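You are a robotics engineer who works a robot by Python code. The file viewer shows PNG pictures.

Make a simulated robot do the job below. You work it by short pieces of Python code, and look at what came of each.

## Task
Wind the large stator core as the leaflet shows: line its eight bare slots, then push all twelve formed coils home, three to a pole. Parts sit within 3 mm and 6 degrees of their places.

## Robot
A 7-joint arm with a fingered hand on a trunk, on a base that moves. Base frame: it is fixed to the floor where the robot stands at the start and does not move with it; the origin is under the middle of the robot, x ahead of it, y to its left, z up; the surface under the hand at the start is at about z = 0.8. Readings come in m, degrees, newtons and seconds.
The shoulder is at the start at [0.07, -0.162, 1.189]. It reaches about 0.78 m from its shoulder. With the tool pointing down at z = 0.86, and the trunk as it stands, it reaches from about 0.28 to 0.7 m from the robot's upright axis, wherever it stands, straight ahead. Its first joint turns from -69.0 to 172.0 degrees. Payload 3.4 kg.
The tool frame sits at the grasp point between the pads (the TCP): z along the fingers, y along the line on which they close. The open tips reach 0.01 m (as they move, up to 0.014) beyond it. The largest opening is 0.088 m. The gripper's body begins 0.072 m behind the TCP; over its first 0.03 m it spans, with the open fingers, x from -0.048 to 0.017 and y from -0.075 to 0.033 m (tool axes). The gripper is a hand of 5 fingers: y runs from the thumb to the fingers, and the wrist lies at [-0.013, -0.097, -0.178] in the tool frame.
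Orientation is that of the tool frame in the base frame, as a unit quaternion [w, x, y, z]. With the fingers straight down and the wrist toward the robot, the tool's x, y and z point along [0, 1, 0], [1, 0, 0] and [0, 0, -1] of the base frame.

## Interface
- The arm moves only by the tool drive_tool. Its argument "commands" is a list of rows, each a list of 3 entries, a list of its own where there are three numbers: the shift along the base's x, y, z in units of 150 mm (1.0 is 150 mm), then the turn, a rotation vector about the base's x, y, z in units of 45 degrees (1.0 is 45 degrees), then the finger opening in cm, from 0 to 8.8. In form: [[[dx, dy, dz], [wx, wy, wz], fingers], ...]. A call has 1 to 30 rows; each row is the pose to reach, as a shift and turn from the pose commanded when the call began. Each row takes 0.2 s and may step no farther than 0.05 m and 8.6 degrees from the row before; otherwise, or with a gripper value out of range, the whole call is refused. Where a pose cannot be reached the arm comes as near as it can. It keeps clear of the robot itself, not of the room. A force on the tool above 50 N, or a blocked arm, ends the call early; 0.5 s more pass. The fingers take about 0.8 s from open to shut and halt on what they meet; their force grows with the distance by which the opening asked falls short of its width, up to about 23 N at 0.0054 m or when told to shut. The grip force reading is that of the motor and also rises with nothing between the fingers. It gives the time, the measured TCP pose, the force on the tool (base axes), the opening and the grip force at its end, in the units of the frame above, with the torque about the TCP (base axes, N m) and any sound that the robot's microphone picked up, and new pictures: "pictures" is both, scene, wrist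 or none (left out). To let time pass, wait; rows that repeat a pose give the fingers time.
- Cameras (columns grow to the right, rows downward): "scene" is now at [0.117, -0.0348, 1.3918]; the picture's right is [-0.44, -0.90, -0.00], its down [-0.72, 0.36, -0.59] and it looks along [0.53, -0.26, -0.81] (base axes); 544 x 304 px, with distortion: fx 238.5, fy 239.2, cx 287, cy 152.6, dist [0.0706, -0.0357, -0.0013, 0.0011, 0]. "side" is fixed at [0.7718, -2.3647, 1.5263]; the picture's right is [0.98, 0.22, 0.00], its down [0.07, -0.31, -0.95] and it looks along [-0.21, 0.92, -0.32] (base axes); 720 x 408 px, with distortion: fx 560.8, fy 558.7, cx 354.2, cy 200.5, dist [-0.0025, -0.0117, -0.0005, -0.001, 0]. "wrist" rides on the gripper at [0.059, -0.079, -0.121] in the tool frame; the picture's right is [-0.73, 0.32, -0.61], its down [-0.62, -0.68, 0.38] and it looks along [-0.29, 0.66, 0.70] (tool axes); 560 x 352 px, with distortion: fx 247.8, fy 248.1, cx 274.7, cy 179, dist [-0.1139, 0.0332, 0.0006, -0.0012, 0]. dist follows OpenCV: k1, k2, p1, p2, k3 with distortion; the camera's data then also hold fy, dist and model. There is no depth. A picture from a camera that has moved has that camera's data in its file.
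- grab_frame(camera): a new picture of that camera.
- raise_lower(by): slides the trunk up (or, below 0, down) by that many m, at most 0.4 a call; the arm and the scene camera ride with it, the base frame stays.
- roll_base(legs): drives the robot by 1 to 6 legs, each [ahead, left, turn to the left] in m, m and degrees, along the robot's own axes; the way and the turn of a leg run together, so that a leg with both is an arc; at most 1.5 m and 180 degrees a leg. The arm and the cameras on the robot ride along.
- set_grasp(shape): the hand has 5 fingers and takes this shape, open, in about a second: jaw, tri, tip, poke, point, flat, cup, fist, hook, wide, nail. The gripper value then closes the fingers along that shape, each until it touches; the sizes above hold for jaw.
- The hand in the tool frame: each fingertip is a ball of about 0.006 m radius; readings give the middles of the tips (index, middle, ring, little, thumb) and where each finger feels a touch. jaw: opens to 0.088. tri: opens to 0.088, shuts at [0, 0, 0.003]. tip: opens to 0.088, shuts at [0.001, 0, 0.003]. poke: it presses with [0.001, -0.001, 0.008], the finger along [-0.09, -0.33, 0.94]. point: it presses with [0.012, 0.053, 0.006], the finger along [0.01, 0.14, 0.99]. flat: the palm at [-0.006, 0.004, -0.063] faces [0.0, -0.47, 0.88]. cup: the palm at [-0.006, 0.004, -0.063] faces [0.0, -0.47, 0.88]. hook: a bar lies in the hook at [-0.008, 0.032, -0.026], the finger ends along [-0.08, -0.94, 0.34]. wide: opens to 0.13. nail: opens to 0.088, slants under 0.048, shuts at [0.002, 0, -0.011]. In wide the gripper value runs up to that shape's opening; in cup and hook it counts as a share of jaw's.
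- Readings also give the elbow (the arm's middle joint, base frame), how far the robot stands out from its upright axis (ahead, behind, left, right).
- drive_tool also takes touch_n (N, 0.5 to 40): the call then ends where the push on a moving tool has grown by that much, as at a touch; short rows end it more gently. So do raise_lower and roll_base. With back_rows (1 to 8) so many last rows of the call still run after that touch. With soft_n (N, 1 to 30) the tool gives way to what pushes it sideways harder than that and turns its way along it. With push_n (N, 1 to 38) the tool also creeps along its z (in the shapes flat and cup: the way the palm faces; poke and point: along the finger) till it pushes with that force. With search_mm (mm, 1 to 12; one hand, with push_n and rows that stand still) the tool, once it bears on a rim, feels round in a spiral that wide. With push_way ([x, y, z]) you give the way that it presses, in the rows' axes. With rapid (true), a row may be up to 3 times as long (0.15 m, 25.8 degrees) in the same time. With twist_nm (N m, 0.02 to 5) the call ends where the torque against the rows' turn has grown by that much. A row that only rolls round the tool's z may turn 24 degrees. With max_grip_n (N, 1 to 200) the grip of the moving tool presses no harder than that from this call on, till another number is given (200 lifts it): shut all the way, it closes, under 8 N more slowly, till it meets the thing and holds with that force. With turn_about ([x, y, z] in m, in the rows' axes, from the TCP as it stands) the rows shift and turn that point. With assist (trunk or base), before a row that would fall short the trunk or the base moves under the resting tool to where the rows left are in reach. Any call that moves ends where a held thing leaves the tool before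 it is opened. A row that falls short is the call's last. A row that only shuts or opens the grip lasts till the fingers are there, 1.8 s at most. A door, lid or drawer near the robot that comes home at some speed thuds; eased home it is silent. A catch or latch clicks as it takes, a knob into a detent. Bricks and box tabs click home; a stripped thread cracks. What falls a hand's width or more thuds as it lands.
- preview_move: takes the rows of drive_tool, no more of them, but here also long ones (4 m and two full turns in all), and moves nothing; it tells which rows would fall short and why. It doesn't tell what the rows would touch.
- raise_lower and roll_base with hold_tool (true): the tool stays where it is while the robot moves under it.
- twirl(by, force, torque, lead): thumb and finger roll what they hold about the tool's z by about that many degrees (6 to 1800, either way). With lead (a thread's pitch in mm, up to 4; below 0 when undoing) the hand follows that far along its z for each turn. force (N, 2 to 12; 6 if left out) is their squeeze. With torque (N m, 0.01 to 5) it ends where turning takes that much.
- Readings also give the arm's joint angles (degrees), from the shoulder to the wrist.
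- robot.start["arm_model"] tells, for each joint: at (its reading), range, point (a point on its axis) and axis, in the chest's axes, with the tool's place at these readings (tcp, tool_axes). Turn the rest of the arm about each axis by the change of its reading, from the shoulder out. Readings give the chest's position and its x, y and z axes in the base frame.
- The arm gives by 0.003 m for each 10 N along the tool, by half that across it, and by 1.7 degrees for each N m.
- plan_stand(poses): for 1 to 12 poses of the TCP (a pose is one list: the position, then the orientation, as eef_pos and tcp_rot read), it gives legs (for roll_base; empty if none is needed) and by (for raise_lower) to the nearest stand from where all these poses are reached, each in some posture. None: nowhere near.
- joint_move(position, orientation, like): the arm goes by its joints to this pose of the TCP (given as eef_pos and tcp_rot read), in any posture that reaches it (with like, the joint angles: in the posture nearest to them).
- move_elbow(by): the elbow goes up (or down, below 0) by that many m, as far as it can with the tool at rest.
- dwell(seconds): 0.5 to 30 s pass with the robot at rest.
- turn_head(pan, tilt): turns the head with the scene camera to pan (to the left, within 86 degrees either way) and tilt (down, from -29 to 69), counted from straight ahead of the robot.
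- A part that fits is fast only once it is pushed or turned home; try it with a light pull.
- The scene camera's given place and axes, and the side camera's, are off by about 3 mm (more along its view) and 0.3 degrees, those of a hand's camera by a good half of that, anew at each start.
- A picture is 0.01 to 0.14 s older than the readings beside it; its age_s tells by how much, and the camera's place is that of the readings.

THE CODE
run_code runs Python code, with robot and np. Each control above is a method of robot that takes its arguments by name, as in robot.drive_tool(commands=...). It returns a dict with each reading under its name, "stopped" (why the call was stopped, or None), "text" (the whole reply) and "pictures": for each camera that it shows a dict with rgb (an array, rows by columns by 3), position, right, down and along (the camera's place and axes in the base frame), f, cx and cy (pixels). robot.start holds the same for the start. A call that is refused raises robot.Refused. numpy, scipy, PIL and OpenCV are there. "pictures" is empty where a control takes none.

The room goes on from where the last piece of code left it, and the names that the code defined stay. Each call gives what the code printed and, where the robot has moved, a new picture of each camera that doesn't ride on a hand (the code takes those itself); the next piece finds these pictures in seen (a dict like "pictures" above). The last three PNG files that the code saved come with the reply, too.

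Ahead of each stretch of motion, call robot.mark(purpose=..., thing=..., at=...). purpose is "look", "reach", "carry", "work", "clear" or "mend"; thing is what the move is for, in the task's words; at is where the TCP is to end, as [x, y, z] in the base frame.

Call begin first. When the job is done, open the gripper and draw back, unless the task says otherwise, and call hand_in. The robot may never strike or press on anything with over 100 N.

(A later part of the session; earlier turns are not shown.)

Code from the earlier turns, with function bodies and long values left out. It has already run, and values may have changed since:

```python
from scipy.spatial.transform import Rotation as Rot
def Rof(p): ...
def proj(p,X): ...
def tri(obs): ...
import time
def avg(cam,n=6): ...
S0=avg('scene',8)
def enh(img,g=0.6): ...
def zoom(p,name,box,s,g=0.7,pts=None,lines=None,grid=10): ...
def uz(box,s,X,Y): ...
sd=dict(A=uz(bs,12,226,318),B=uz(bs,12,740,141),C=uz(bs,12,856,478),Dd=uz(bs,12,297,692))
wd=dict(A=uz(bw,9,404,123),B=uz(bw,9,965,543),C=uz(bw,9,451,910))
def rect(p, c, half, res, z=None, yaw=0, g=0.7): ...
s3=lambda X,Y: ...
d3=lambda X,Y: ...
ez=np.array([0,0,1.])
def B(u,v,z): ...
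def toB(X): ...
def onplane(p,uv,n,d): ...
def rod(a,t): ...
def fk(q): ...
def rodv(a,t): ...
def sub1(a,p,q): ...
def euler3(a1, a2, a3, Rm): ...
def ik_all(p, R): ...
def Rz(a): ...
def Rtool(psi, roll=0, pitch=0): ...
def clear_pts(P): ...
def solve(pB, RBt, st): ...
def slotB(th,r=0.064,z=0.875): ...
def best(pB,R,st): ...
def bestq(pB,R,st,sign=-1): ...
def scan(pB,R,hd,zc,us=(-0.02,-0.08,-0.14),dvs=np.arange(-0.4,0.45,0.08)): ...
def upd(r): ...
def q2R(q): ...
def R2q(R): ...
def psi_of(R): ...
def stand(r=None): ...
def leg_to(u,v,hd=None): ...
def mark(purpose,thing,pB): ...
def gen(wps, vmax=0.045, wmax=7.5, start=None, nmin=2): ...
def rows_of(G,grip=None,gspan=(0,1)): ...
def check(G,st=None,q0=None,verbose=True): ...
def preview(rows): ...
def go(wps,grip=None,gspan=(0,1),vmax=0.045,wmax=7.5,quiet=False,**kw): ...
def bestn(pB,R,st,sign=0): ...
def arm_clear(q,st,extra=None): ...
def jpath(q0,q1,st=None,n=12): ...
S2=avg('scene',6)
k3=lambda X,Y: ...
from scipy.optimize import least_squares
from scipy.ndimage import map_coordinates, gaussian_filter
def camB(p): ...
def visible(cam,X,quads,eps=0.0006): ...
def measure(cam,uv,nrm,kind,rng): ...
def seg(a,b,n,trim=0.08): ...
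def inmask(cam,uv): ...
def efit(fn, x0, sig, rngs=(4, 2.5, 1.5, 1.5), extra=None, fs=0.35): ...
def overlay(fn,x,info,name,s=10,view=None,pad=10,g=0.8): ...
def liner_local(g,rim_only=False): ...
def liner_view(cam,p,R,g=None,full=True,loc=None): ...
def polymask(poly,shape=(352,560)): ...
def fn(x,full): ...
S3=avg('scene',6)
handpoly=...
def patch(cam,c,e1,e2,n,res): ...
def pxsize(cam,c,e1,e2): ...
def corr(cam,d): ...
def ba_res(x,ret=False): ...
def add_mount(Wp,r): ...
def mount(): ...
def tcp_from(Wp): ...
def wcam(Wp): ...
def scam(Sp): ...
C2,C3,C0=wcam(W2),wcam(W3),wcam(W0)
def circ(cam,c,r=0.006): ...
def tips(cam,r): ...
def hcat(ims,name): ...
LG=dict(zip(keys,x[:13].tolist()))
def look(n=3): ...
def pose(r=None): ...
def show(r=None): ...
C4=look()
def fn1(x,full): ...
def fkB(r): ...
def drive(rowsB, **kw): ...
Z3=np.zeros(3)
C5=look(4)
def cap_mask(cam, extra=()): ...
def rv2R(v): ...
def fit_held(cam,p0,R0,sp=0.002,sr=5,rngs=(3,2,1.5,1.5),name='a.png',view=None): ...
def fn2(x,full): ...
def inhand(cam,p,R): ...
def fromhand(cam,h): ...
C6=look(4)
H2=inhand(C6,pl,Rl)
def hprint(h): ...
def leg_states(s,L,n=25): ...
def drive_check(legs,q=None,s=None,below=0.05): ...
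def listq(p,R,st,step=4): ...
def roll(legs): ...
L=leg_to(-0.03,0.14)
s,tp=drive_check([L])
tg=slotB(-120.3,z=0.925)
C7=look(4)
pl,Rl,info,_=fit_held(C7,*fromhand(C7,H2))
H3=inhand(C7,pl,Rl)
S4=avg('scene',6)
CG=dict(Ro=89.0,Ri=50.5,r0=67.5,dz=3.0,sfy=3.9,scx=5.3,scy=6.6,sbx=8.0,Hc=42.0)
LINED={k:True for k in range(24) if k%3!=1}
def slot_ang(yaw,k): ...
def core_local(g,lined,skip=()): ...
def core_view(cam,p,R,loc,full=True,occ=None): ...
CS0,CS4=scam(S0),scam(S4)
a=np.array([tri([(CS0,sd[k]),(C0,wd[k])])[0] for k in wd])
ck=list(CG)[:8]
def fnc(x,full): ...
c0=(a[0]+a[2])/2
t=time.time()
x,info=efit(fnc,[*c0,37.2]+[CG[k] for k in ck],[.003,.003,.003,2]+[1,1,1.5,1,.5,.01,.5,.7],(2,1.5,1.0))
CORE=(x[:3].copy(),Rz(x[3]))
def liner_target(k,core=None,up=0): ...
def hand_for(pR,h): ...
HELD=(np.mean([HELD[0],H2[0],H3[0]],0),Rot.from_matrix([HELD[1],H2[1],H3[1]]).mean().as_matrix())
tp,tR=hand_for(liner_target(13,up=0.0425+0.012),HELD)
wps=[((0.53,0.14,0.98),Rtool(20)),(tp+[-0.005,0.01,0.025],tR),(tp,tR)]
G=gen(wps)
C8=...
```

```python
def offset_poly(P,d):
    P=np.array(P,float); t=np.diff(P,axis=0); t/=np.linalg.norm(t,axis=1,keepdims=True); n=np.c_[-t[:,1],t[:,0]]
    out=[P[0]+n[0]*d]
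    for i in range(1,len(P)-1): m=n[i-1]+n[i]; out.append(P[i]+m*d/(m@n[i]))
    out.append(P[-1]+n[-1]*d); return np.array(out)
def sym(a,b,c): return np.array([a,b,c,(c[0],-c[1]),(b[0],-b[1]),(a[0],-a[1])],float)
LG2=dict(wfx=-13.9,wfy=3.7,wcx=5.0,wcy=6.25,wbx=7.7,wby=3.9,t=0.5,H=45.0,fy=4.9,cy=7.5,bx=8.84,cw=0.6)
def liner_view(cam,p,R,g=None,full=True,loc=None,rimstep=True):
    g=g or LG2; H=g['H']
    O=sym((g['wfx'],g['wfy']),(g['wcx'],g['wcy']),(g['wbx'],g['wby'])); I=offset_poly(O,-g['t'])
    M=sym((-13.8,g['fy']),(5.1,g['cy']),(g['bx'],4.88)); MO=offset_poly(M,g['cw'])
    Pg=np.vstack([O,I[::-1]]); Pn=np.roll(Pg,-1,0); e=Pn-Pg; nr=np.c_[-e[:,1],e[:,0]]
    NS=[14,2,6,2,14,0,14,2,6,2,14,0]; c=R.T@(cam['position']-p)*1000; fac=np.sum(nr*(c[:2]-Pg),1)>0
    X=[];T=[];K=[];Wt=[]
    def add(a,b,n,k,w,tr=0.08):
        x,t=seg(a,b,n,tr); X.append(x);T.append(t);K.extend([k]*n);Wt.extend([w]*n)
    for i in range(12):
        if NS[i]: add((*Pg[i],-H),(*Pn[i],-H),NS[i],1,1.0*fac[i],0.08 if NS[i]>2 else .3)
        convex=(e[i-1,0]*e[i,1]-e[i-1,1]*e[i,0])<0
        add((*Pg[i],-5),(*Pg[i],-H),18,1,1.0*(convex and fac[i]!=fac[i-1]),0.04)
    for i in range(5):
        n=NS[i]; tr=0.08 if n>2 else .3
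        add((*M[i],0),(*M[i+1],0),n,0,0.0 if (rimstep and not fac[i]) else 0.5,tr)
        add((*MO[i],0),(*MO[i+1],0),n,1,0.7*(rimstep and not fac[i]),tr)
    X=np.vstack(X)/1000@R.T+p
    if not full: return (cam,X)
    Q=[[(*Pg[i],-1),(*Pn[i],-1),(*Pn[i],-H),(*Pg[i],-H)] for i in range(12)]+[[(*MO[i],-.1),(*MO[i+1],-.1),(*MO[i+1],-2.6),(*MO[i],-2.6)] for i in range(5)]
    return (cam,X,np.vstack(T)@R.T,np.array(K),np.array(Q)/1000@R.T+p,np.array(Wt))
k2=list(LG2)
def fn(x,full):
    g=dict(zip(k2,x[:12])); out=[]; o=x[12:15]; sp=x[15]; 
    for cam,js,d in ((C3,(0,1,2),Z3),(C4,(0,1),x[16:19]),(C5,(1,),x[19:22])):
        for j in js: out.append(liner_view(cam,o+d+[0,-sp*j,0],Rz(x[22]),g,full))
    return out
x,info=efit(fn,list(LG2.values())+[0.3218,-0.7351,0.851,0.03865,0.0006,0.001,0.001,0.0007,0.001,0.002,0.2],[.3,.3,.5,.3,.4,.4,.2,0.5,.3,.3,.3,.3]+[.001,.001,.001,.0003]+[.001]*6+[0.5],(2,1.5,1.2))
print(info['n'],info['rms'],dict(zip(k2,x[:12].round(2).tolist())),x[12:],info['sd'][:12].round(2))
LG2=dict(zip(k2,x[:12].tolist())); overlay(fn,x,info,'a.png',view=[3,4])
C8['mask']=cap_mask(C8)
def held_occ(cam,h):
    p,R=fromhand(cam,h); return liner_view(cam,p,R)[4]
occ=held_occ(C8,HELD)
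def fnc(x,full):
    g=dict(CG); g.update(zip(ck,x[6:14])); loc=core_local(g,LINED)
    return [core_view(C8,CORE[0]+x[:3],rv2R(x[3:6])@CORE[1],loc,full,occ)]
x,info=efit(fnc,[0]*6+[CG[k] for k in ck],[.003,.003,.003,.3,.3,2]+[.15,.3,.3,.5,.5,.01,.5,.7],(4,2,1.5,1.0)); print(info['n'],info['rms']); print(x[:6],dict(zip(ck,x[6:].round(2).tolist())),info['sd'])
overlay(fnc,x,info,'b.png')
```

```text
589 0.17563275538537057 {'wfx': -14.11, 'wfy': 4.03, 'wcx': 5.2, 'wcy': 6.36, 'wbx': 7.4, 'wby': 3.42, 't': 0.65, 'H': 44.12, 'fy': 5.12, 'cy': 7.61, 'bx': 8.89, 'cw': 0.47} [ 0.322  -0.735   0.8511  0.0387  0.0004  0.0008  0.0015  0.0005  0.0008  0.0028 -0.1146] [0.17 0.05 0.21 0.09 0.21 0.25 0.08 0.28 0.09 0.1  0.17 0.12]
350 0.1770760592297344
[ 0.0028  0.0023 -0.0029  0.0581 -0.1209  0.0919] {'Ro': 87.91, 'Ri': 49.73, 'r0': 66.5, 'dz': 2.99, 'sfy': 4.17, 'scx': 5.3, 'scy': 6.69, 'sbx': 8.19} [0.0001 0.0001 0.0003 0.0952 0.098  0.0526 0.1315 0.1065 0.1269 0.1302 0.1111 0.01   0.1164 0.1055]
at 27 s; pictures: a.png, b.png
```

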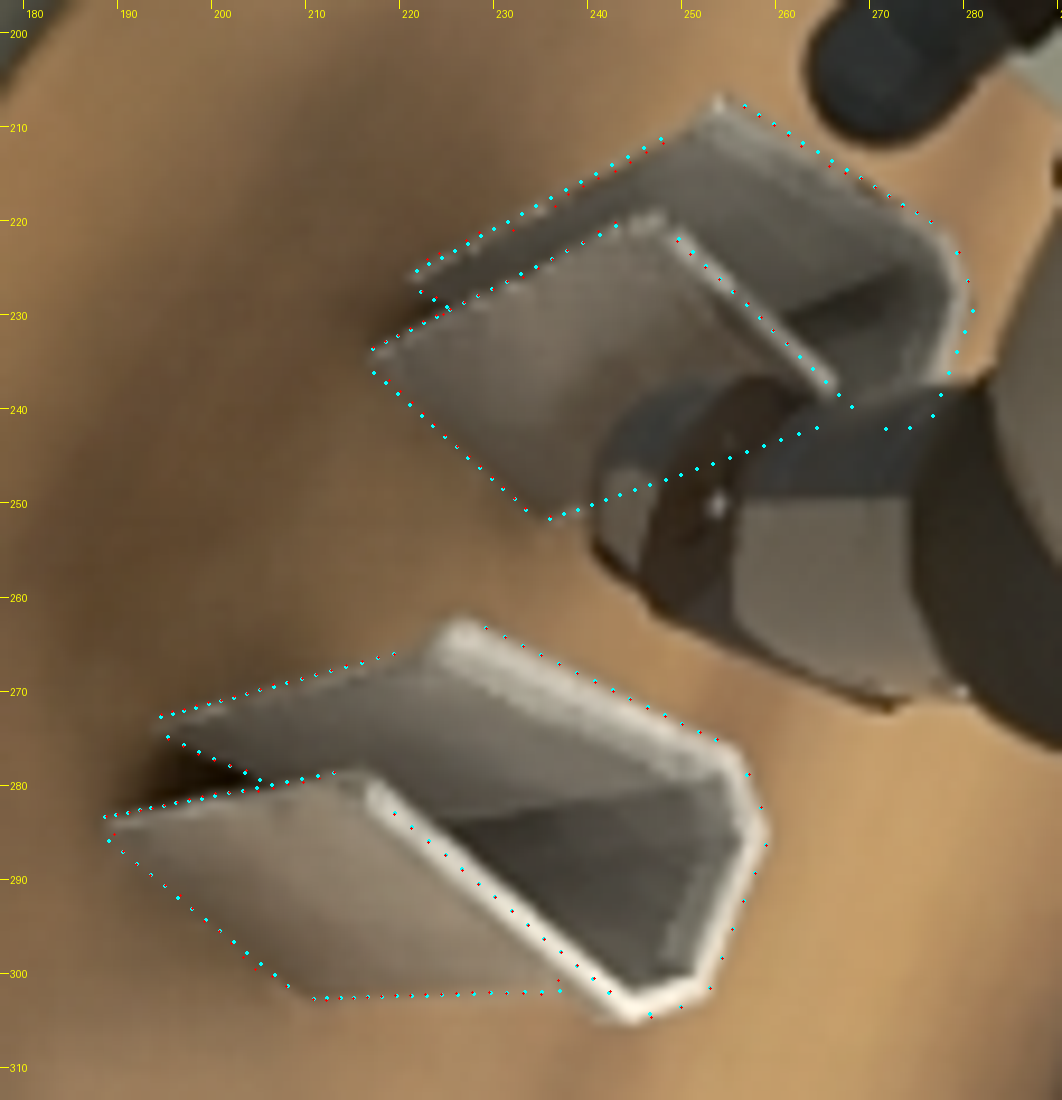

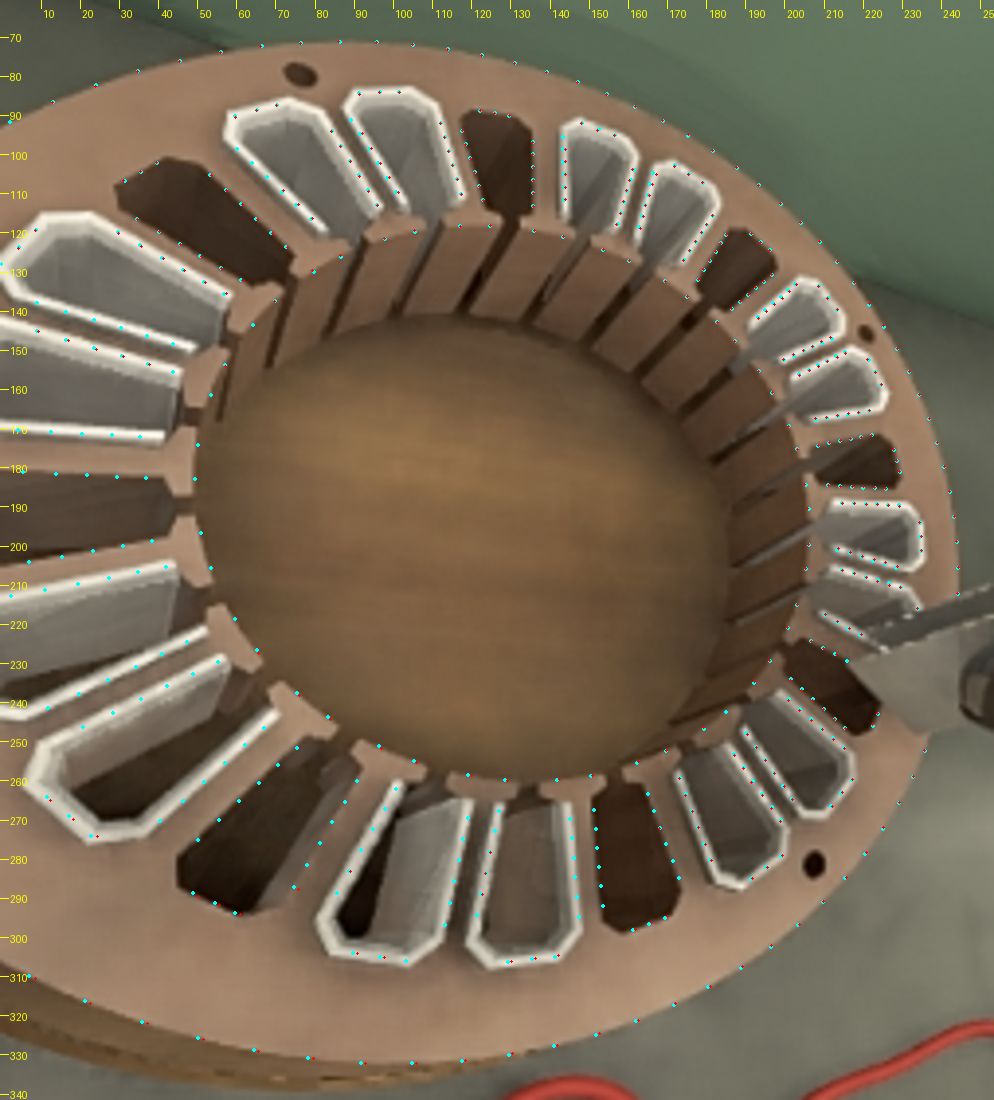

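```python
def measure(cam,uv,nrm,kind,rng,wid=None):
    t=np.arange(-rng-3,rng+3.01,0.25); tg=np.c_[-nrm[:,1],nrm[:,0]]
    def prof(im):
        return np.mean([map_coordinates(im,[(uv[:,1]+k*tg[:,1])[:,None]+t*nrm[:,1:2],(uv[:,0]+k*tg[:,0])[:,None]+t*nrm[:,0:1]],order=1,mode='nearest') for k in (-0.8,0,0.8)],0)
    Y=prof(cam['Y']); Cs=[prof(c) for c in cam['C']]; n=len(t)-24; r=np.arange(len(uv)); j=np.arange(n)+12
    h=np.clip(np.round((np.full(len(uv),1.5) if wid is None else 0.5*wid+0.9)*4),5,12).astype(int)[:,None]
    Yc=sum(Y[r[:,None],j+np.round(h*f).astype(int)] for f in (-0.3,0,0.3))/3
    Yl,Yr=Y[r[:,None],j-h],Y[r[:,None],j+h]
    ridge=Yc-0.35*(Yl+Yr)-0.3*Y.min(1,keepdims=True)
    isr=Yc-np.maximum(Yl,Yr)
    step=np.sqrt(sum((c[:,j+3]-c[:,j-3])**2 for c in Cs))
    sc=np.where((kind==0)[:,None],ridge,step); tt=t[12:-12]
    sc=gaussian_filter(sc,(0,1),mode='nearest'); i=np.argmax(sc*np.exp(-0.5*(tt/(1.3*rng))**2),1)
    for _ in range(6):
        i=np.clip(i,1,n-2); i=i+(sc[r,i+1]>sc[r,i])*1-((sc[r,i-1]>sc[r,i])&(sc[r,i+1]<=sc[r,i]))*1
    ok=(i>0)&(i<n-1); i=np.clip(i,1,n-2); a,b,c=sc[r,i-1],sc[r,i],sc[r,i+1]
    off=tt[i]+0.25*np.clip(0.5*(a-c)/np.minimum(a-2*b+c,-1e-6),-1,1)
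    w=np.where(kind==0,np.clip((isr[r,i]-3)/12,0,1),np.clip((b-2)/7,0,1))*ok
    return off,w
def efit(fn,x0,sig,rngs=(4,2.5,1.5,1.5),extra=None,fs=0.35,xi=None):
    sig=np.array(sig,float); x0=np.array(x0,float); x=x0.copy() if xi is None else np.array(xi,float)
    for rng in rngs:
        data=[]
        for cam,X,T,kind,quads,wt in fn(x,True):
            uv=proj(cam,X); d=proj(cam,X+T*1e-4)-uv; d/=np.linalg.norm(d,axis=1,keepdims=True)+1e-12; n=np.c_[-d[:,1],d[:,0]]
            wid=np.abs(np.sum((proj(cam,X+np.cross(T,ez)*0.0011)-uv)*n,1))
            ok=visible(cam,X,quads)&inmask(cam,uv)&(np.broadcast_to(wt,len(X))>0)
            off,w=measure(cam,uv,n,kind,rng,wid); w=w*ok*wt; k=w>0
            data.append((k,uv[k]+n[k]*off[k,None],n[k],w[k]))
        def res(z):
            xx=x0+z*sig; out=[]
            for (cam,X,*_),(k,tg,n,w) in zip(fn(xx,False),data): out.append(np.sum((proj(cam,X[k])-tg)*n,1)*np.sqrt(w))
            e=np.concatenate(out); s=max(fs,rng/3 if rng>1.6 else 0)
            e=np.sign(e)*s*np.sqrt(np.log1p((e/s)**2))
            return np.r_[e/0.5,z,extra(xx) if extra else []]
        so=least_squares(res,(x-x0)/sig,max_nfev=25); x=x0+so.x*sig
    n=sum(len(d[3]) for d in data); rms=np.sqrt(np.mean((so.fun[:n]*0.5)**2))
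    cov=np.linalg.inv(so.jac.T@so.jac)*np.outer(sig,sig)
    return x,dict(n=n,rms=rms,sd=np.sqrt(np.diag(cov)),cov=cov,data=data)
LG.update(fy=LG2['fy'],cy=LG2['cy'],bx=LG2['bx'],fx=-13.8)
def fnc(x,full):
    g=dict(CG); g.update(zip(ck,x[6:14])); LG.update(fy=x[14],cy=x[15],bx=x[16]); loc=core_local(g,LINED)
    return [core_view(C8,CORE[0]+x[:3],rv2R(x[3:6])@CORE[1],loc,full,occ)]
x,info=efit(fnc,[0]*6+[CG[k] for k in ck]+[5.12,7.61,8.89],[.003,.003,.003,.3,.3,2]+[.01,.5,1,.5,.5,.01,.5,.7]+[.3,.3,.01],(5,4,3,2,1.5,1.2)); print(info['n'],info['rms']); print(x[:6],dict(zip(ck,x[6:].round(2).tolist())),x[14:],info['sd'])
overlay(fnc,x,info,'b.png')
```

```text
451 0.11117846621481434
[ 0.0029  0.0024 -0.0029 -0.0408 -0.0598 -0.0245] {'Ro': 87.91, 'Ri': 49.77, 'r0': 66.41, 'dz': 3.26, 'sfy': 4.22, 'scx': 5.3, 'scy': 6.67, 'sbx': 8.29} [4.7793 7.2202 8.8899] [0.     0.     0.0001 0.0664 0.0663 0.024  0.01   0.0717 0.081  0.1061 0.0791 0.01   0.0859 0.0997 0.0545 0.055  0.01  ]
at 27 s; pictures: b.png
```

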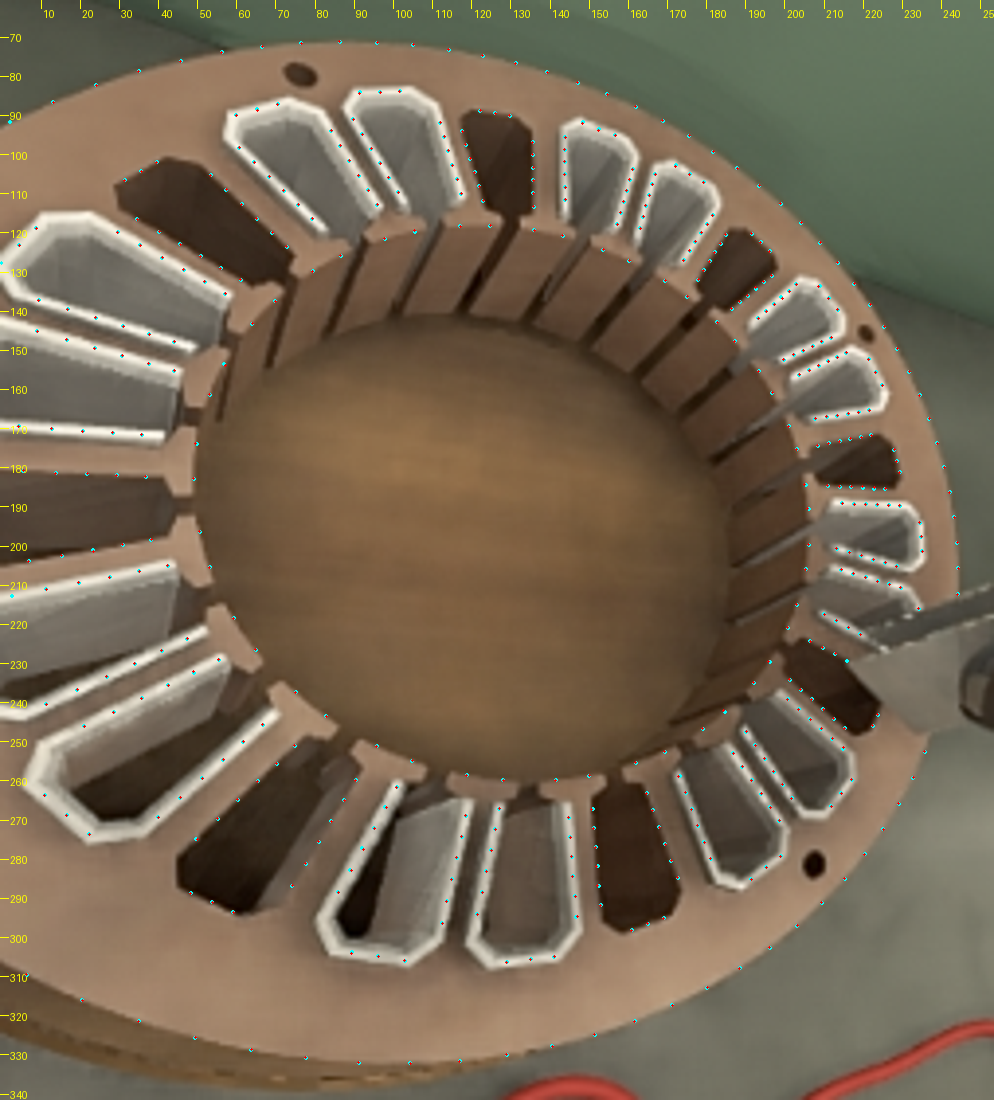

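```python
CG.update(zip(ck,x[6:14].tolist())); LG.update(fy=x[14],cy=x[15],bx=x[16]); core8=(CORE[0]+x[:3],rv2R(x[3:6])@CORE[1])
CS2,CS3=scam(S2),scam(S3)
def fn(x,full):
    g=dict(zip(k2,x[:12])); out=[]; o=x[12:15]; sp=x[15]; dirv=Rz(x[22])@np.array([0,-1.,0])
    for cam,js,d in ((C3,(0,1,2),x[23:26]),(C4,(0,1),x[16:19]),(C5,(1,),x[19:22]),(C2,(0,1),x[26:29]),(CS2,range(8),Z3)):
        for j in js:
            v=liner_view(cam,o+d+dirv*sp*j,Rz(x[22]),g,full,rimstep=False)
            if full and cam in [] : pass
            if full and (cam is CS2 or cam is C2): v=v[:5]+(v[5]*(v[3]==0),)
            out.append(v)
    return out
xa=list(LG2.values())+[0.322,-0.735,0.851,0.0385,0,0,0,0,0,0,0]+[0]*6
xi=np.array(xa); xi[16:22]=[.0004,.0008,.0015,.0005,.0008,.0028]
for zs in (0.0005,0.003):
    x,info=efit(fn,xa,[.3,.3,.5,.3,.4,.4,.2,1.5,.4,.4,.4,.3]+[.003,.003,zs,.001]+[.002]*6+[0.5]+[.002]*6,(2,1.5,1.2),xi=xi)
    print(info['n'],info['rms'],dict(zip(k2,x[:12].round(2).tolist())),x[12:15],'sp',x[15]*1000,info['sd'][15]*1000,x[16:])
overlay(fn,x,info,'a.png',view=[0,1,2])
```

```text
940 0.14535754387993427 {'wfx': -13.94, 'wfy': 4.01, 'wcx': 4.96, 'wcy': 6.34, 'wbx': 7.46, 'wby': 3.43, 't': 0.7, 'H': 42.85, 'fy': 4.85, 'cy': 7.31, 'bx': 8.68, 'cw': 0.47} [ 0.3218 -0.7351  0.8513] sp 38.19782123424434 0.06457007660872754 [-0.0002 -0.0002  0.0025 -0.     -0.0001  0.0036 -0.1037 -0.0006 -0.0011  0.0011  0.0003 -0.0002  0.0004]
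938 0.14399517934981157 {'wfx': -13.89, 'wfy': 3.99, 'wcx': 4.95, 'wcy': 6.31, 'wbx': 7.45, 'wby': 3.43, 't': 0.69, 'H': 42.75, 'fy': 4.82, 'cy': 7.28, 'bx': 8.64, 'cw': 0.47} [ 0.321  -0.7356  0.8528] sp 38.08709759012389 0.09621184925033277 [ 0.0004  0.      0.0014  0.0006  0.0001  0.0026 -0.1221  0.0001 -0.0008  0.      0.0008  0.0005  0.0004]
at 27 s; pictures: a.png
```

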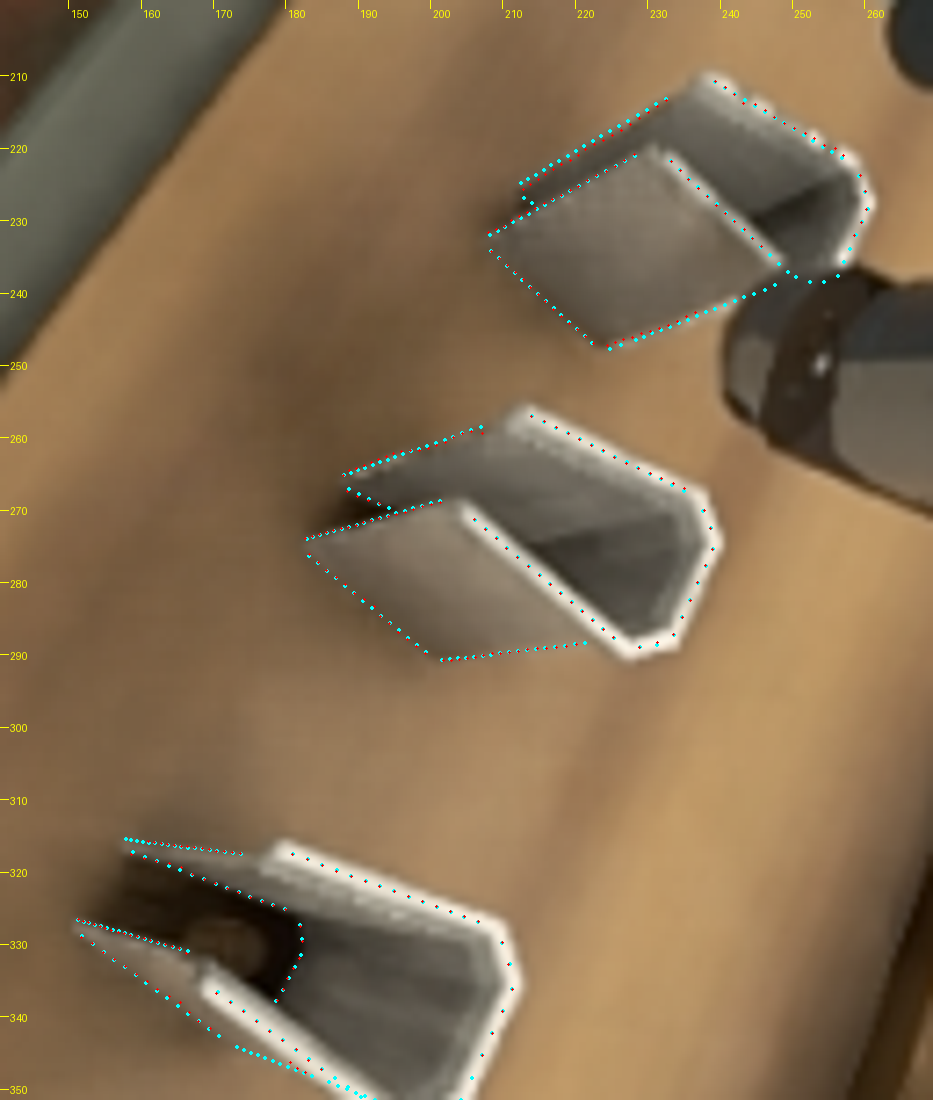

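```python
LG2=dict(zip(k2,x[:12].tolist())); LH=LG2['H']/1000
# keep one origin for both models: back rim of the held liner = back rim of the installed ones
CG['r0t']=CG['r0']+LG['bx']-LG2['bx']; print(CG['r0t'])
LINERS=[np.array([0.321,-0.7356-0.0381*i,0.8528]) for i in range(8)]
def liner_target(k,core=None,up=0):
    p,R=core or CORE; Rk=R@Rz(7.5+15*k)
    return p+Rk@np.array([CG['r0t'],0,CG['dz']])/1000+R[:,2]*up,Rk
def hprint(h): print('top in tool',(h[0]*1000).round(2),'bottom',((h[0]+h[1]@[0,0,-LH])*1000).round(2),'axis',h[1][:,2].round(3),'out',h[1][:,0].round(3))
def fit_hand(cams,h0,sp=0.003,sr=4,rngs=(3,2,1.5,1.2),name='a.png',view=None,pinch=None):
    view=view or liner_view
    def f(x,full):
        h=(h0[0]+x[:3],rv2R(x[3:])@h0[1]); return [view(c,*fromhand(c,h),full=full) for c in cams]
    ex=None
    if pinch is not None:
        mid=np.mean([np.array(c['r']['fingertips'])[[0,4]].mean(0) for c in cams],0)
        def ex(x):
            q=(rv2R(x[3:])@h0[1]).T@(mid-h0[0]-x[:3]); return [(q[pinch[0]]-pinch[1])/pinch[2]]
    x,info=efit(f,np.zeros(6),[sp]*3+[sr]*3,rngs,extra=ex)
    h=(h0[0]+x[:3],rv2R(x[3:])@h0[1])
    print('n',info['n'],'rms %.2f'%info['rms'],'sd',(info['sd'][:3]*1000).round(2),info['sd'][3:].round(2),end=' '); hprint(h)
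    if name: overlay(f,x,info,name,pad=15,view=[len(cams)-1])
    return h
def rel(pR,tg):
    e=tg[1].T@(pR[0]+pR[1]@[0,0,-LH]-tg[0])*1000; a=Rot.from_matrix(tg[1].T@pR[1]).as_rotvec(degrees=True)
    print('foot (radial,tangential,above core) mm',(e+[0,0,CG['dz']]).round(2),'rot',a.round(2))
for cams in ([C6],[C7],[C8],[C7,C8]):
    for pin in (None,(1,0,0.0004)):
        h=fit_hand(cams,HELD,pinch=pin); rel(fromhand(C8,h),liner_target(13,core8))
```

```text
66.65293877079009
n 71 rms 0.25 sd [0.67 0.99 1.32] [0.75 0.64 0.83] top in tool [-5.7   1.05 -3.71] bottom [ 0.17 -3.4  38.4 ] axis [-0.137  0.104 -0.985] out [-0.989  0.04   0.142]
foot (radial,tangential,above core) mm [ 5.61 -1.39 16.81] rot [-3.61  1.88 -0.56]
n 71 rms 0.26 sd [0.34 0.38 0.54] [0.42 0.53 0.83] top in tool [-5.52  0.79 -4.06] bottom [ 0.26 -3.54 38.07] axis [-0.135  0.101 -0.986] out [-0.989  0.042  0.14 ]
foot (radial,tangential,above core) mm [ 5.47 -1.54 17.12] rot [-3.45  1.76 -0.48]
n 70 rms 0.20 sd [0.57 0.92 1.19] [0.65 0.5  0.67] top in tool [-3.2  -2.08 -7.58] bottom [ 2.72 -4.93 34.66] axis [-0.138  0.067 -0.988] out [-0.99   0.021  0.14 ]
foot (radial,tangential,above core) mm [ 2.58 -2.9  20.19] rot [-1.47  1.81 -1.73]
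n 71 rms 0.23 sd [0.29 0.39 0.51] [0.37 0.49 0.76] top in tool [-4.4   0.07 -4.83] bottom [ 2.02 -3.77 37.26] axis [-0.15   0.09  -0.985] out [-0.988  0.022  0.153]
foot (radial,tangential,above core) mm [ 3.62 -1.69 17.73] rot [-2.77  2.56 -1.57]
n 65 rms 0.23 sd [0.7  1.1  1.42] [0.74 0.64 0.82] top in tool [-3.65 -1.72 -7.5 ] bottom [ 2.86 -4.72 34.65] axis [-0.152  0.07  -0.986] out [-0.988  0.01   0.153]
foot (radial,tangential,above core) mm [ 2.45 -2.68 20.19] rot [-1.65  2.62 -2.31]
n 64 rms 0.23 sd [0.34 0.39 0.52] [0.4  0.49 0.9 ] top in tool [-4.8   0.17 -5.06] bottom [ 2.32 -3.71 36.91] axis [-0.167  0.091 -0.982] out [-0.986  0.01   0.168]
foot (radial,tangential,above core) mm [ 3.29 -1.63 18.04] rot [-2.82  3.5  -2.19]
n 135 rms 0.23 sd [0.43 0.72 0.94] [0.47 0.38 0.53] top in tool [-3.02 -2.42 -8.27] bottom [ 2.95 -5.16 33.98] axis [-0.14   0.064 -0.988] out [-0.99   0.018  0.141]
foot (radial,tangential,above core) mm [ 2.27 -3.14 20.83] rot [-1.32  1.86 -1.9 ]
n 133 rms 0.25 sd [0.27 0.39 0.5 ] [0.34 0.38 0.58] top in tool [-4.47  0.15 -5.07] bottom [ 2.3  -3.83 36.95] axis [-0.159  0.093 -0.983] out [-0.987  0.026  0.162]
foot (radial,tangential,above core) mm [ 3.3  -1.75 18.  ] rot [-2.94  3.05 -1.34]
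at 27 s; pictures: a.png
```

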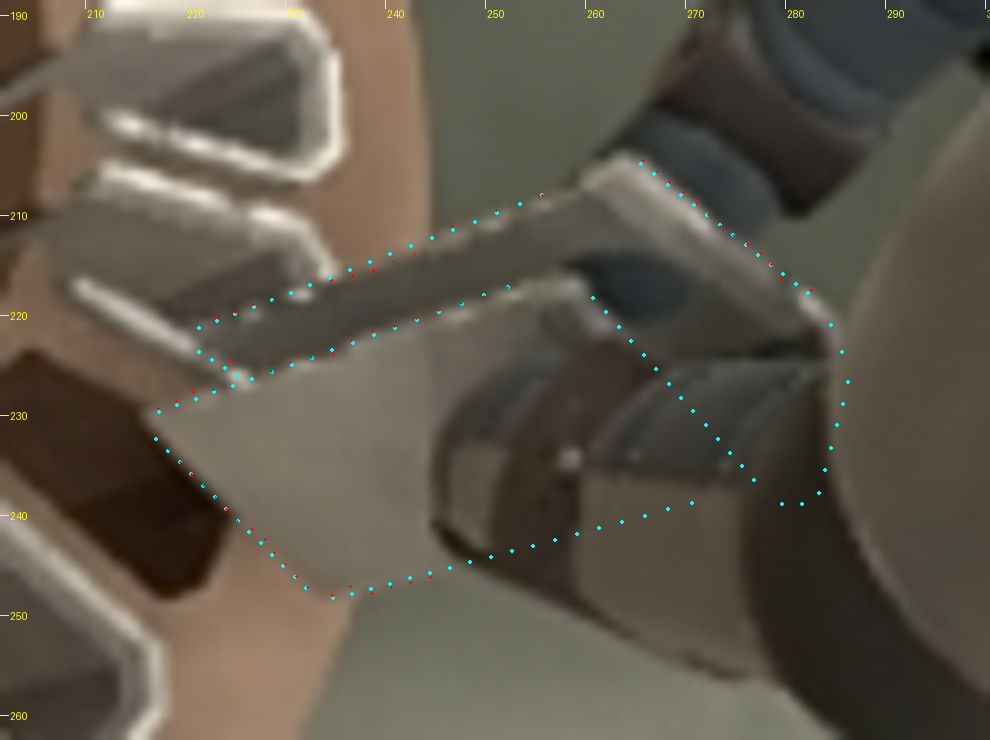

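```python
def prep(q):
    f=q.get('f32',q['rgb']).astype(np.float32); Y=f@np.array([.3,.55,.15],np.float32)
    q['Y']=gaussian_filter(Y,0.5); q['C']=[q['Y']*0.6,gaussian_filter((f[...,0]-f[...,2])*0.7,0.7)]
    return q
_camB=camB
def camB(p): return prep(_camB(p))
for c in (C0,C2,C3,C4,C5,C6,C7,C8,CS0,CS2,CS3,CS4): prep(c)
xi=x.copy()
x,info=efit(fn,xa,[.3,.3,.5,.3,.4,.4,.2,1.5,.4,.4,.4,.3]+[.003,.003,.003,.001]+[.002]*6+[0.5]+[.002]*6,(1.5,1.2),xi=xi)
print(info['n'],info['rms'],dict(zip(k2,x[:12].round(2).tolist())),x[12:15],'sp',x[15]*1000,x[16:])
LG2=dict(zip(k2,x[:12].tolist())); LH=LG2['H']/1000
x,info=efit(fnc,[0.0029,0.0024,-0.0029,0,0,0]+[CG[k] for k in ck]+[4.78,7.22,8.89],[.003,.003,.003,.3,.3,2]+[.01,.5,1,.5,.5,.01,.5,.7]+[.3,.3,.01],(1.5,1.2)); print(info['n'],info['rms']); print(x[:6],dict(zip(ck,x[6:].round(2).tolist())),x[14:])
CG.update(zip(ck,x[6:14].tolist())); LG.update(fy=x[14],cy=x[15],bx=x[16]); core8=(CORE[0]+x[:3],rv2R(x[3:6])@CORE[1]); CG['r0t']=CG['r0']+LG['bx']-LG2['bx']
for cams in ([C5],[C6],[C7],[C8]):
    for pin in (None,(1,0,0.0004)):
        h=fit_hand(cams,HELD,pinch=pin); rel(fromhand(C8,h),liner_target(13,core8))
```

```text
922 0.13581960022907066 {'wfx': -13.87, 'wfy': 3.96, 'wcx': 4.93, 'wcy': 6.3, 'wbx': 7.48, 'wby': 3.45, 't': 0.58, 'H': 43.01, 'fy': 4.83, 'cy': 7.28, 'bx': 8.63, 'cw': 0.47} [ 0.321  -0.7356  0.8529] sp 38.08543833033162 [ 0.0004  0.      0.0014  0.0005  0.      0.0026 -0.1313  0.0001 -0.0008 -0.0001  0.0008  0.0005  0.0004]
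452 0.10693868226392635
[ 0.0029  0.0024 -0.003  -0.0478 -0.0496 -0.0304] {'Ro': 87.91, 'Ri': 49.83, 'r0': 66.43, 'dz': 3.32, 'sfy': 4.29, 'scx': 5.3, 'scy': 6.72, 'sbx': 8.4} [4.7768 7.2171 8.89  ]
n 67 rms 0.26 sd [0.74 1.15 1.47] [0.84 0.61 0.78] top in tool [-6.01  0.36 -4.04] bottom [ 0.22 -3.14 38.38] axis [-0.145  0.081 -0.986] out [-0.989  0.022  0.147]
foot (radial,tangential,above core) mm [ 5.52 -1.16 16.94] rot [-2.29  2.23 -1.6 ]
n 63 rms 0.23 sd [0.34 0.4  0.53] [0.42 0.52 0.76] top in tool [-5.44 -0.42 -5.08] bottom [ 0.72 -3.52 37.37] axis [-0.143  0.072 -0.987] out [-0.989  0.033  0.146]
foot (radial,tangential,above core) mm [ 4.9  -1.55 17.87] rot [-1.76  2.12 -1.02]
n 72 rms 0.24 sd [0.64 0.97 1.26] [0.71 0.62 0.73] top in tool [-5.43  1.   -4.31] bottom [ 0.32 -3.48 38.09] axis [-0.134  0.104 -0.986] out [-0.989  0.054  0.14 ]
foot (radial,tangential,above core) mm [ 5.37 -1.5  17.2 ] rot [-3.6   1.71  0.22]
n 72 rms 0.24 sd [0.32 0.38 0.53] [0.4  0.52 0.73] top in tool [-5.36  0.88 -4.47] bottom [ 0.36 -3.54 37.93] axis [-0.133  0.103 -0.986] out [-0.989  0.055  0.139]
foot (radial,tangential,above core) mm [ 5.31 -1.57 17.35] rot [-3.53  1.66  0.23]
n 71 rms 0.21 sd [0.57 0.93 1.21] [0.65 0.48 0.66] top in tool [-3.61 -1.23 -6.41] bottom [ 2.04 -4.12 36.13] axis [-0.131  0.067 -0.989] out [-0.991  0.022  0.133]
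foot (radial,tangential,above core) mm [ 3.41 -2.11 18.94] rot [-1.5   1.42 -1.69]
n 71 rms 0.22 sd [0.28 0.38 0.5 ] [0.35 0.45 0.67] top in tool [-4.37  0.07 -4.69] bottom [ 1.39 -3.42 37.8 ] axis [-0.134  0.081 -0.988] out [-0.991  0.015  0.135]
foot (radial,tangential,above core) mm [ 4.29 -1.39 17.38] rot [-2.31  1.59 -2.04]
n 67 rms 0.21 sd [0.63 0.99 1.29] [0.64 0.57 0.75] top in tool [-3.51 -1.9  -7.59] bottom [ 2.78 -4.58 34.88] axis [-0.146  0.062 -0.987] out [-0.989  0.007  0.147]
foot (radial,tangential,above core) mm [ 2.53 -2.57 20.08] rot [-1.22  2.25 -2.5 ]
n 64 rms 0.21 sd [0.33 0.39 0.52] [0.37 0.48 0.83] top in tool [-4.77  0.08 -5.05] bottom [ 2.2  -3.54 37.24] axis [-0.162  0.084 -0.983] out [-0.987  0.004  0.163]
foot (radial,tangential,above core) mm [ 3.41 -1.49 17.84] rot [-2.44  3.23 -2.58]
at 27 s; pictures: a.png
```

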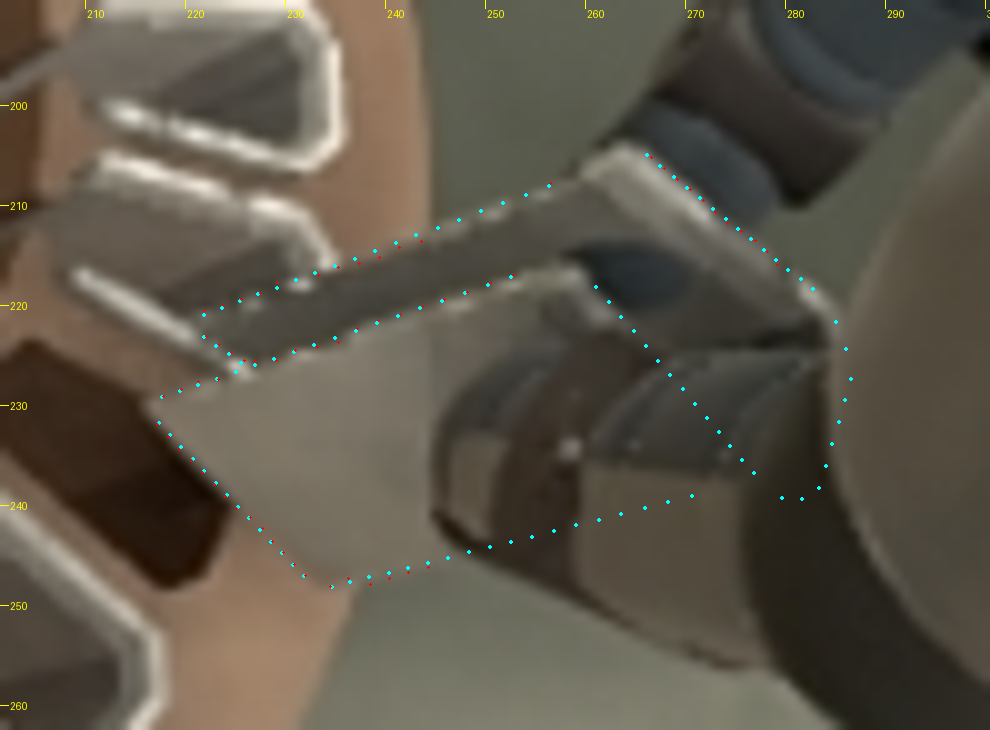

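```python
def fit_core(cam,core=None,occ=None,rngs=(6,4,2.5,1.5,1.2),name=None,skip=(),sp=0.004):
    core=core or CORE; loc=core_local(CG,LINED,skip)
    f=lambda x,full:[core_view(cam,core[0]+x[:3],rv2R(x[3:6])@core[1],loc,full,occ)]
    x,info=efit(f,np.zeros(6),[sp]*3+[.3,.3,2],rngs)
    out=(core[0]+x[:3],rv2R(x[3:6])@core[1]); print('core n',info['n'],'rms %.2f'%info['rms'],out[0],'yaw %.2f'%np.degrees(np.arctan2(out[1][1,0],out[1][0,0])),out[1][:2,2].round(4))
    if name: overlay(f,x,info,name)
    return out
h7=fit_hand([C7],HELD,pinch=(1,0,0.0005),name=None); h8=fit_hand([C8],HELD,pinch=(1,0,0.0005),name=None)
Rm=Rot.from_matrix([h7[1],h8[1]]).mean().as_matrix(); HELD=(h8[0]+h8[1]@[0,0,-LH]-Rm@[0,0,-LH],Rm)
tp,tR=hand_for(liner_target(13,core8,LH-CG['dz']/1000+0.004),HELD); print(tp-pose()[0])
r=go([(tp,tR)],vmax=0.008)
C9=look(5); C9['mask']=cap_mask(C9)
core9=fit_core(C9,core8,held_occ(C9,HELD))
h=fit_hand([C9],HELD,pinch=(1,0,0.0005)); rel(fromhand(C9,h),liner_target(13,core9)); rel(fromhand(C9,HELD),liner_target(13,core9))
zoom(C9,'b.png',(190,195,290,275),12)
```

```text
n 71 rms 0.22 sd [0.32 0.45 0.6 ] [0.39 0.45 0.67] top in tool [-4.34  0.02 -4.76] bottom [ 1.41 -3.45 37.73] axis [-0.134  0.081 -0.988] out [-0.991  0.016  0.135]
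n 64 rms 0.21 sd [0.36 0.47 0.61] [0.41 0.49 0.83] top in tool [-4.74  0.01 -5.13] bottom [ 2.22 -3.58 37.16] axis [-0.162  0.083 -0.983] out [-0.987  0.004  0.163]
[ 0.0024  0.0044 -0.014 ]
t 28.0 stop None | p [ 0.6332 -0.0348  0.9045] psi -30.8 z [-0.006 -0.168 -0.986] | F [-0.8  0.2 -1. ] | w 0.0057 gf 6.9 | q [84, 103, -114, 96, 41, -67, 96] | st [-0.023  0.157 52.651  1.211]
    {'touch': [[0.0014, 0.0051, 0.0041], None, None, None, [0.0006, -0.0053, 0.0021]]}
core n 444 rms 0.10 [0.6641 0.0202 0.864 ] yaw 37.45 [-0.0009  0.003 ]
n 65 rms 0.25 sd [0.35 0.45 0.6 ] [0.43 0.52 0.91] top in tool [-6.05  1.17 -3.  ] bottom [ 1.36 -2.84 39.18] axis [-0.172  0.093 -0.981] out [-0.985 -0.025  0.171]
foot (radial,tangential,above core) mm [0.84 1.04 1.33] rot [-0.8   1.58 -2.1 ]
foot (radial,tangential,above core) mm [-0.33  0.17  3.13] rot [-0.15  0.15 -0.21]
at 28 s; pictures: scene, side, a.png, b.png
```

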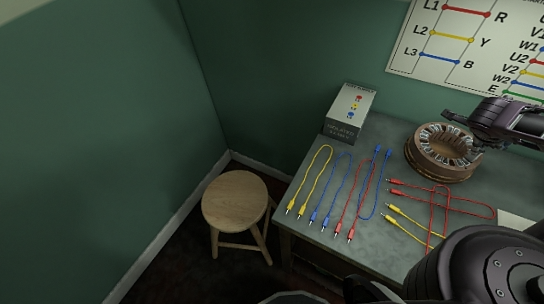

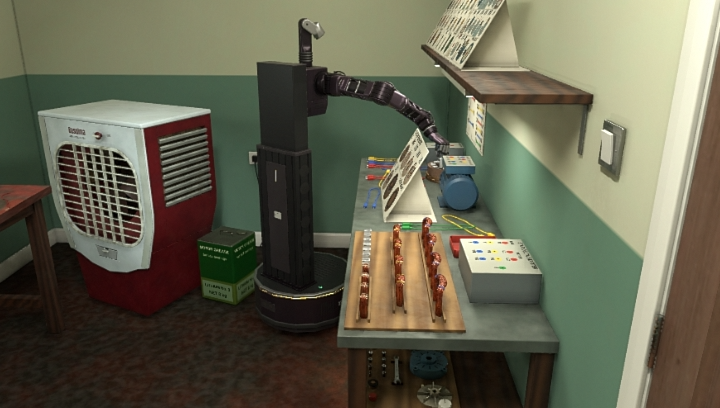

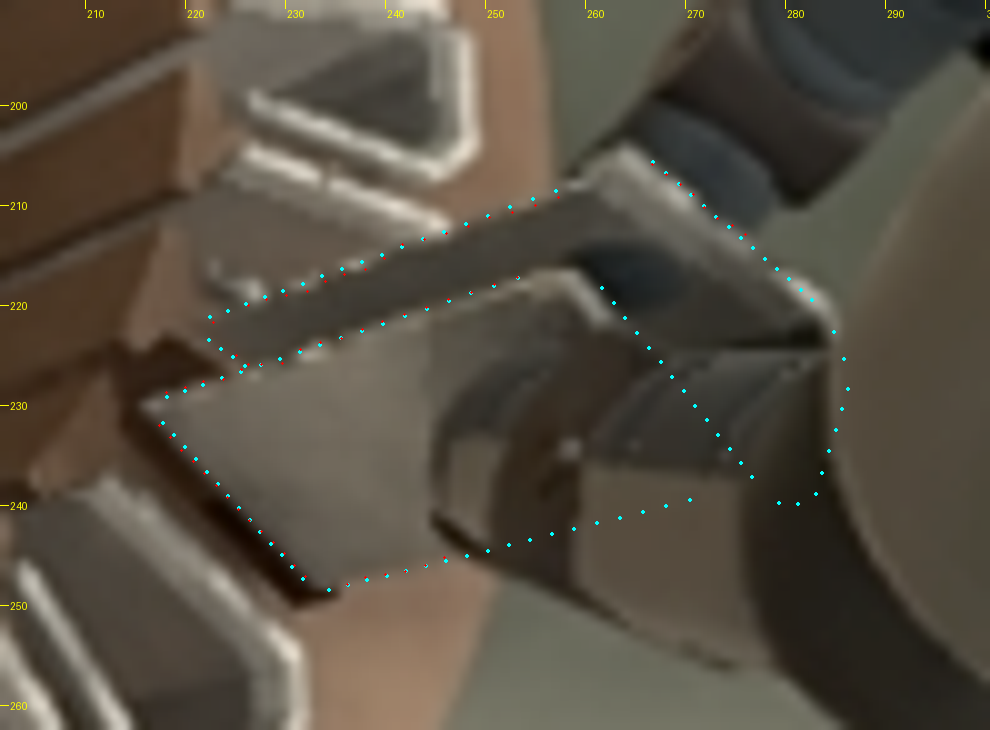

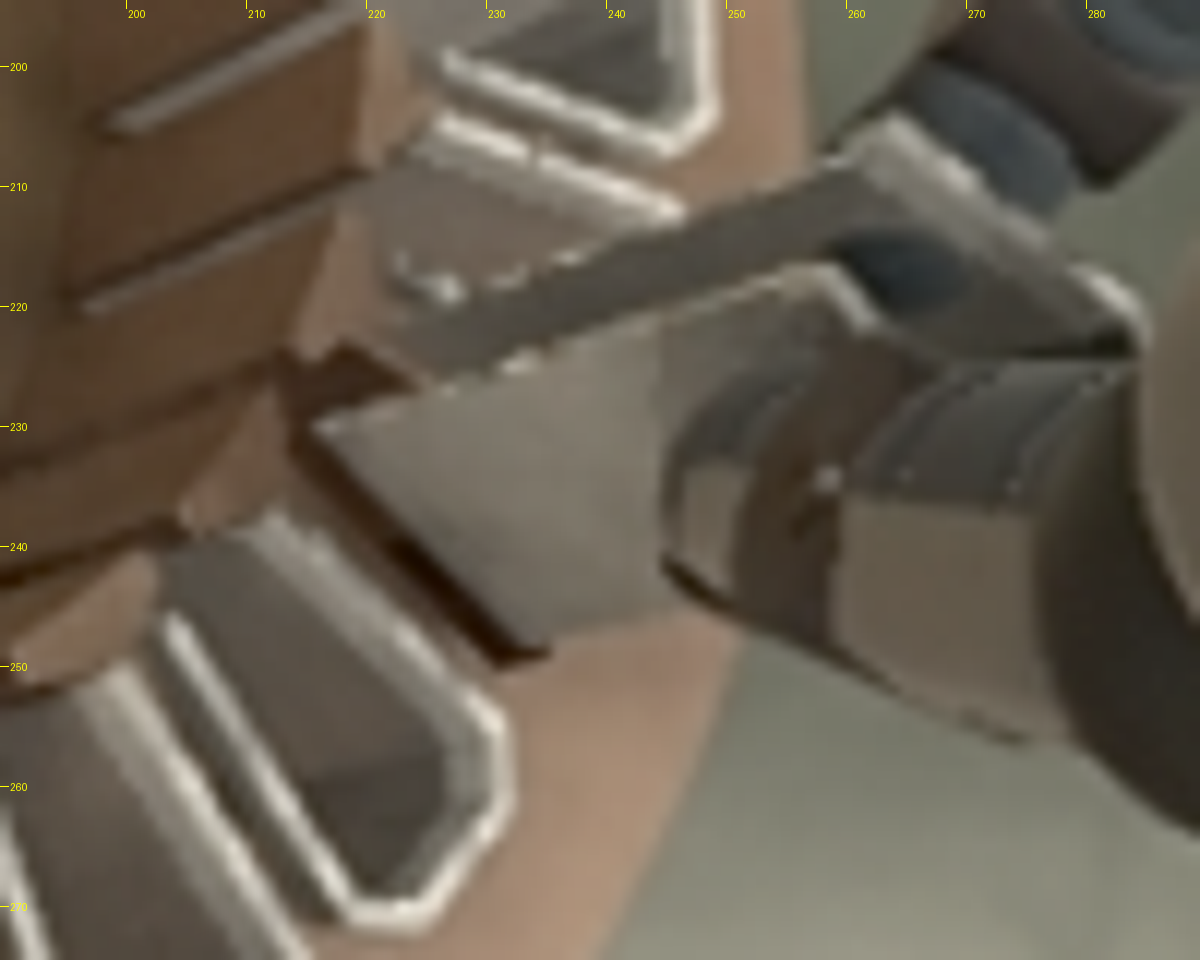

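```python
mark('work','slot liner 1 into its slot',pose()[0]-[0,0,0.03])
er=liner_target(13,core9)[1][:,0]
d=er*0.0002
r=drive([(d+[0,0,-0.0025*i],Z3,0) for i in range(1,5)],touch_n=3)
C10=look(4); C10['mask']=cap_mask(C10)
core10=fit_core(C10,core9,held_occ(C10,HELD)); rel(fromhand(C10,HELD),liner_target(13,core10))
zoom(C10,'b.png',(190,195,290,275),12)
```

```text
t 29.4 stop stopped in row 4: the force on the tool changed by as much as was asked; the commanded pose now lies on the row's line, as far along as the tool got | p [ 0.6316 -0.0345  0.9003] psi -30.7 z [-0.007 -0.169 -0.986] | F [ 0.1 -0.6  1.6] | w 0.0056 gf 6.8 | q [84, 103, -114, 96, 41, -66, 97] | st [-0.024  0.157 52.653  1.211]
    {'touch': [[0.0016, 0.0058, 0.0031], None, None, None, [0.0001, -0.005, 0.0019]], 'stopped in row 4': "the force on the tool changed by as much as was asked; the commanded pose now lies on the row's line, as far along as the tool got"}
core n 443 rms 0.11 [0.6629 0.0201 0.8641] yaw 37.50 [0.0002 0.0024]
foot (radial,tangential,above core) mm [-0.37 -0.37 -1.15] rot [-0.09  0.09 -0.19]
at 29 s; pictures: scene, side, b.png
```

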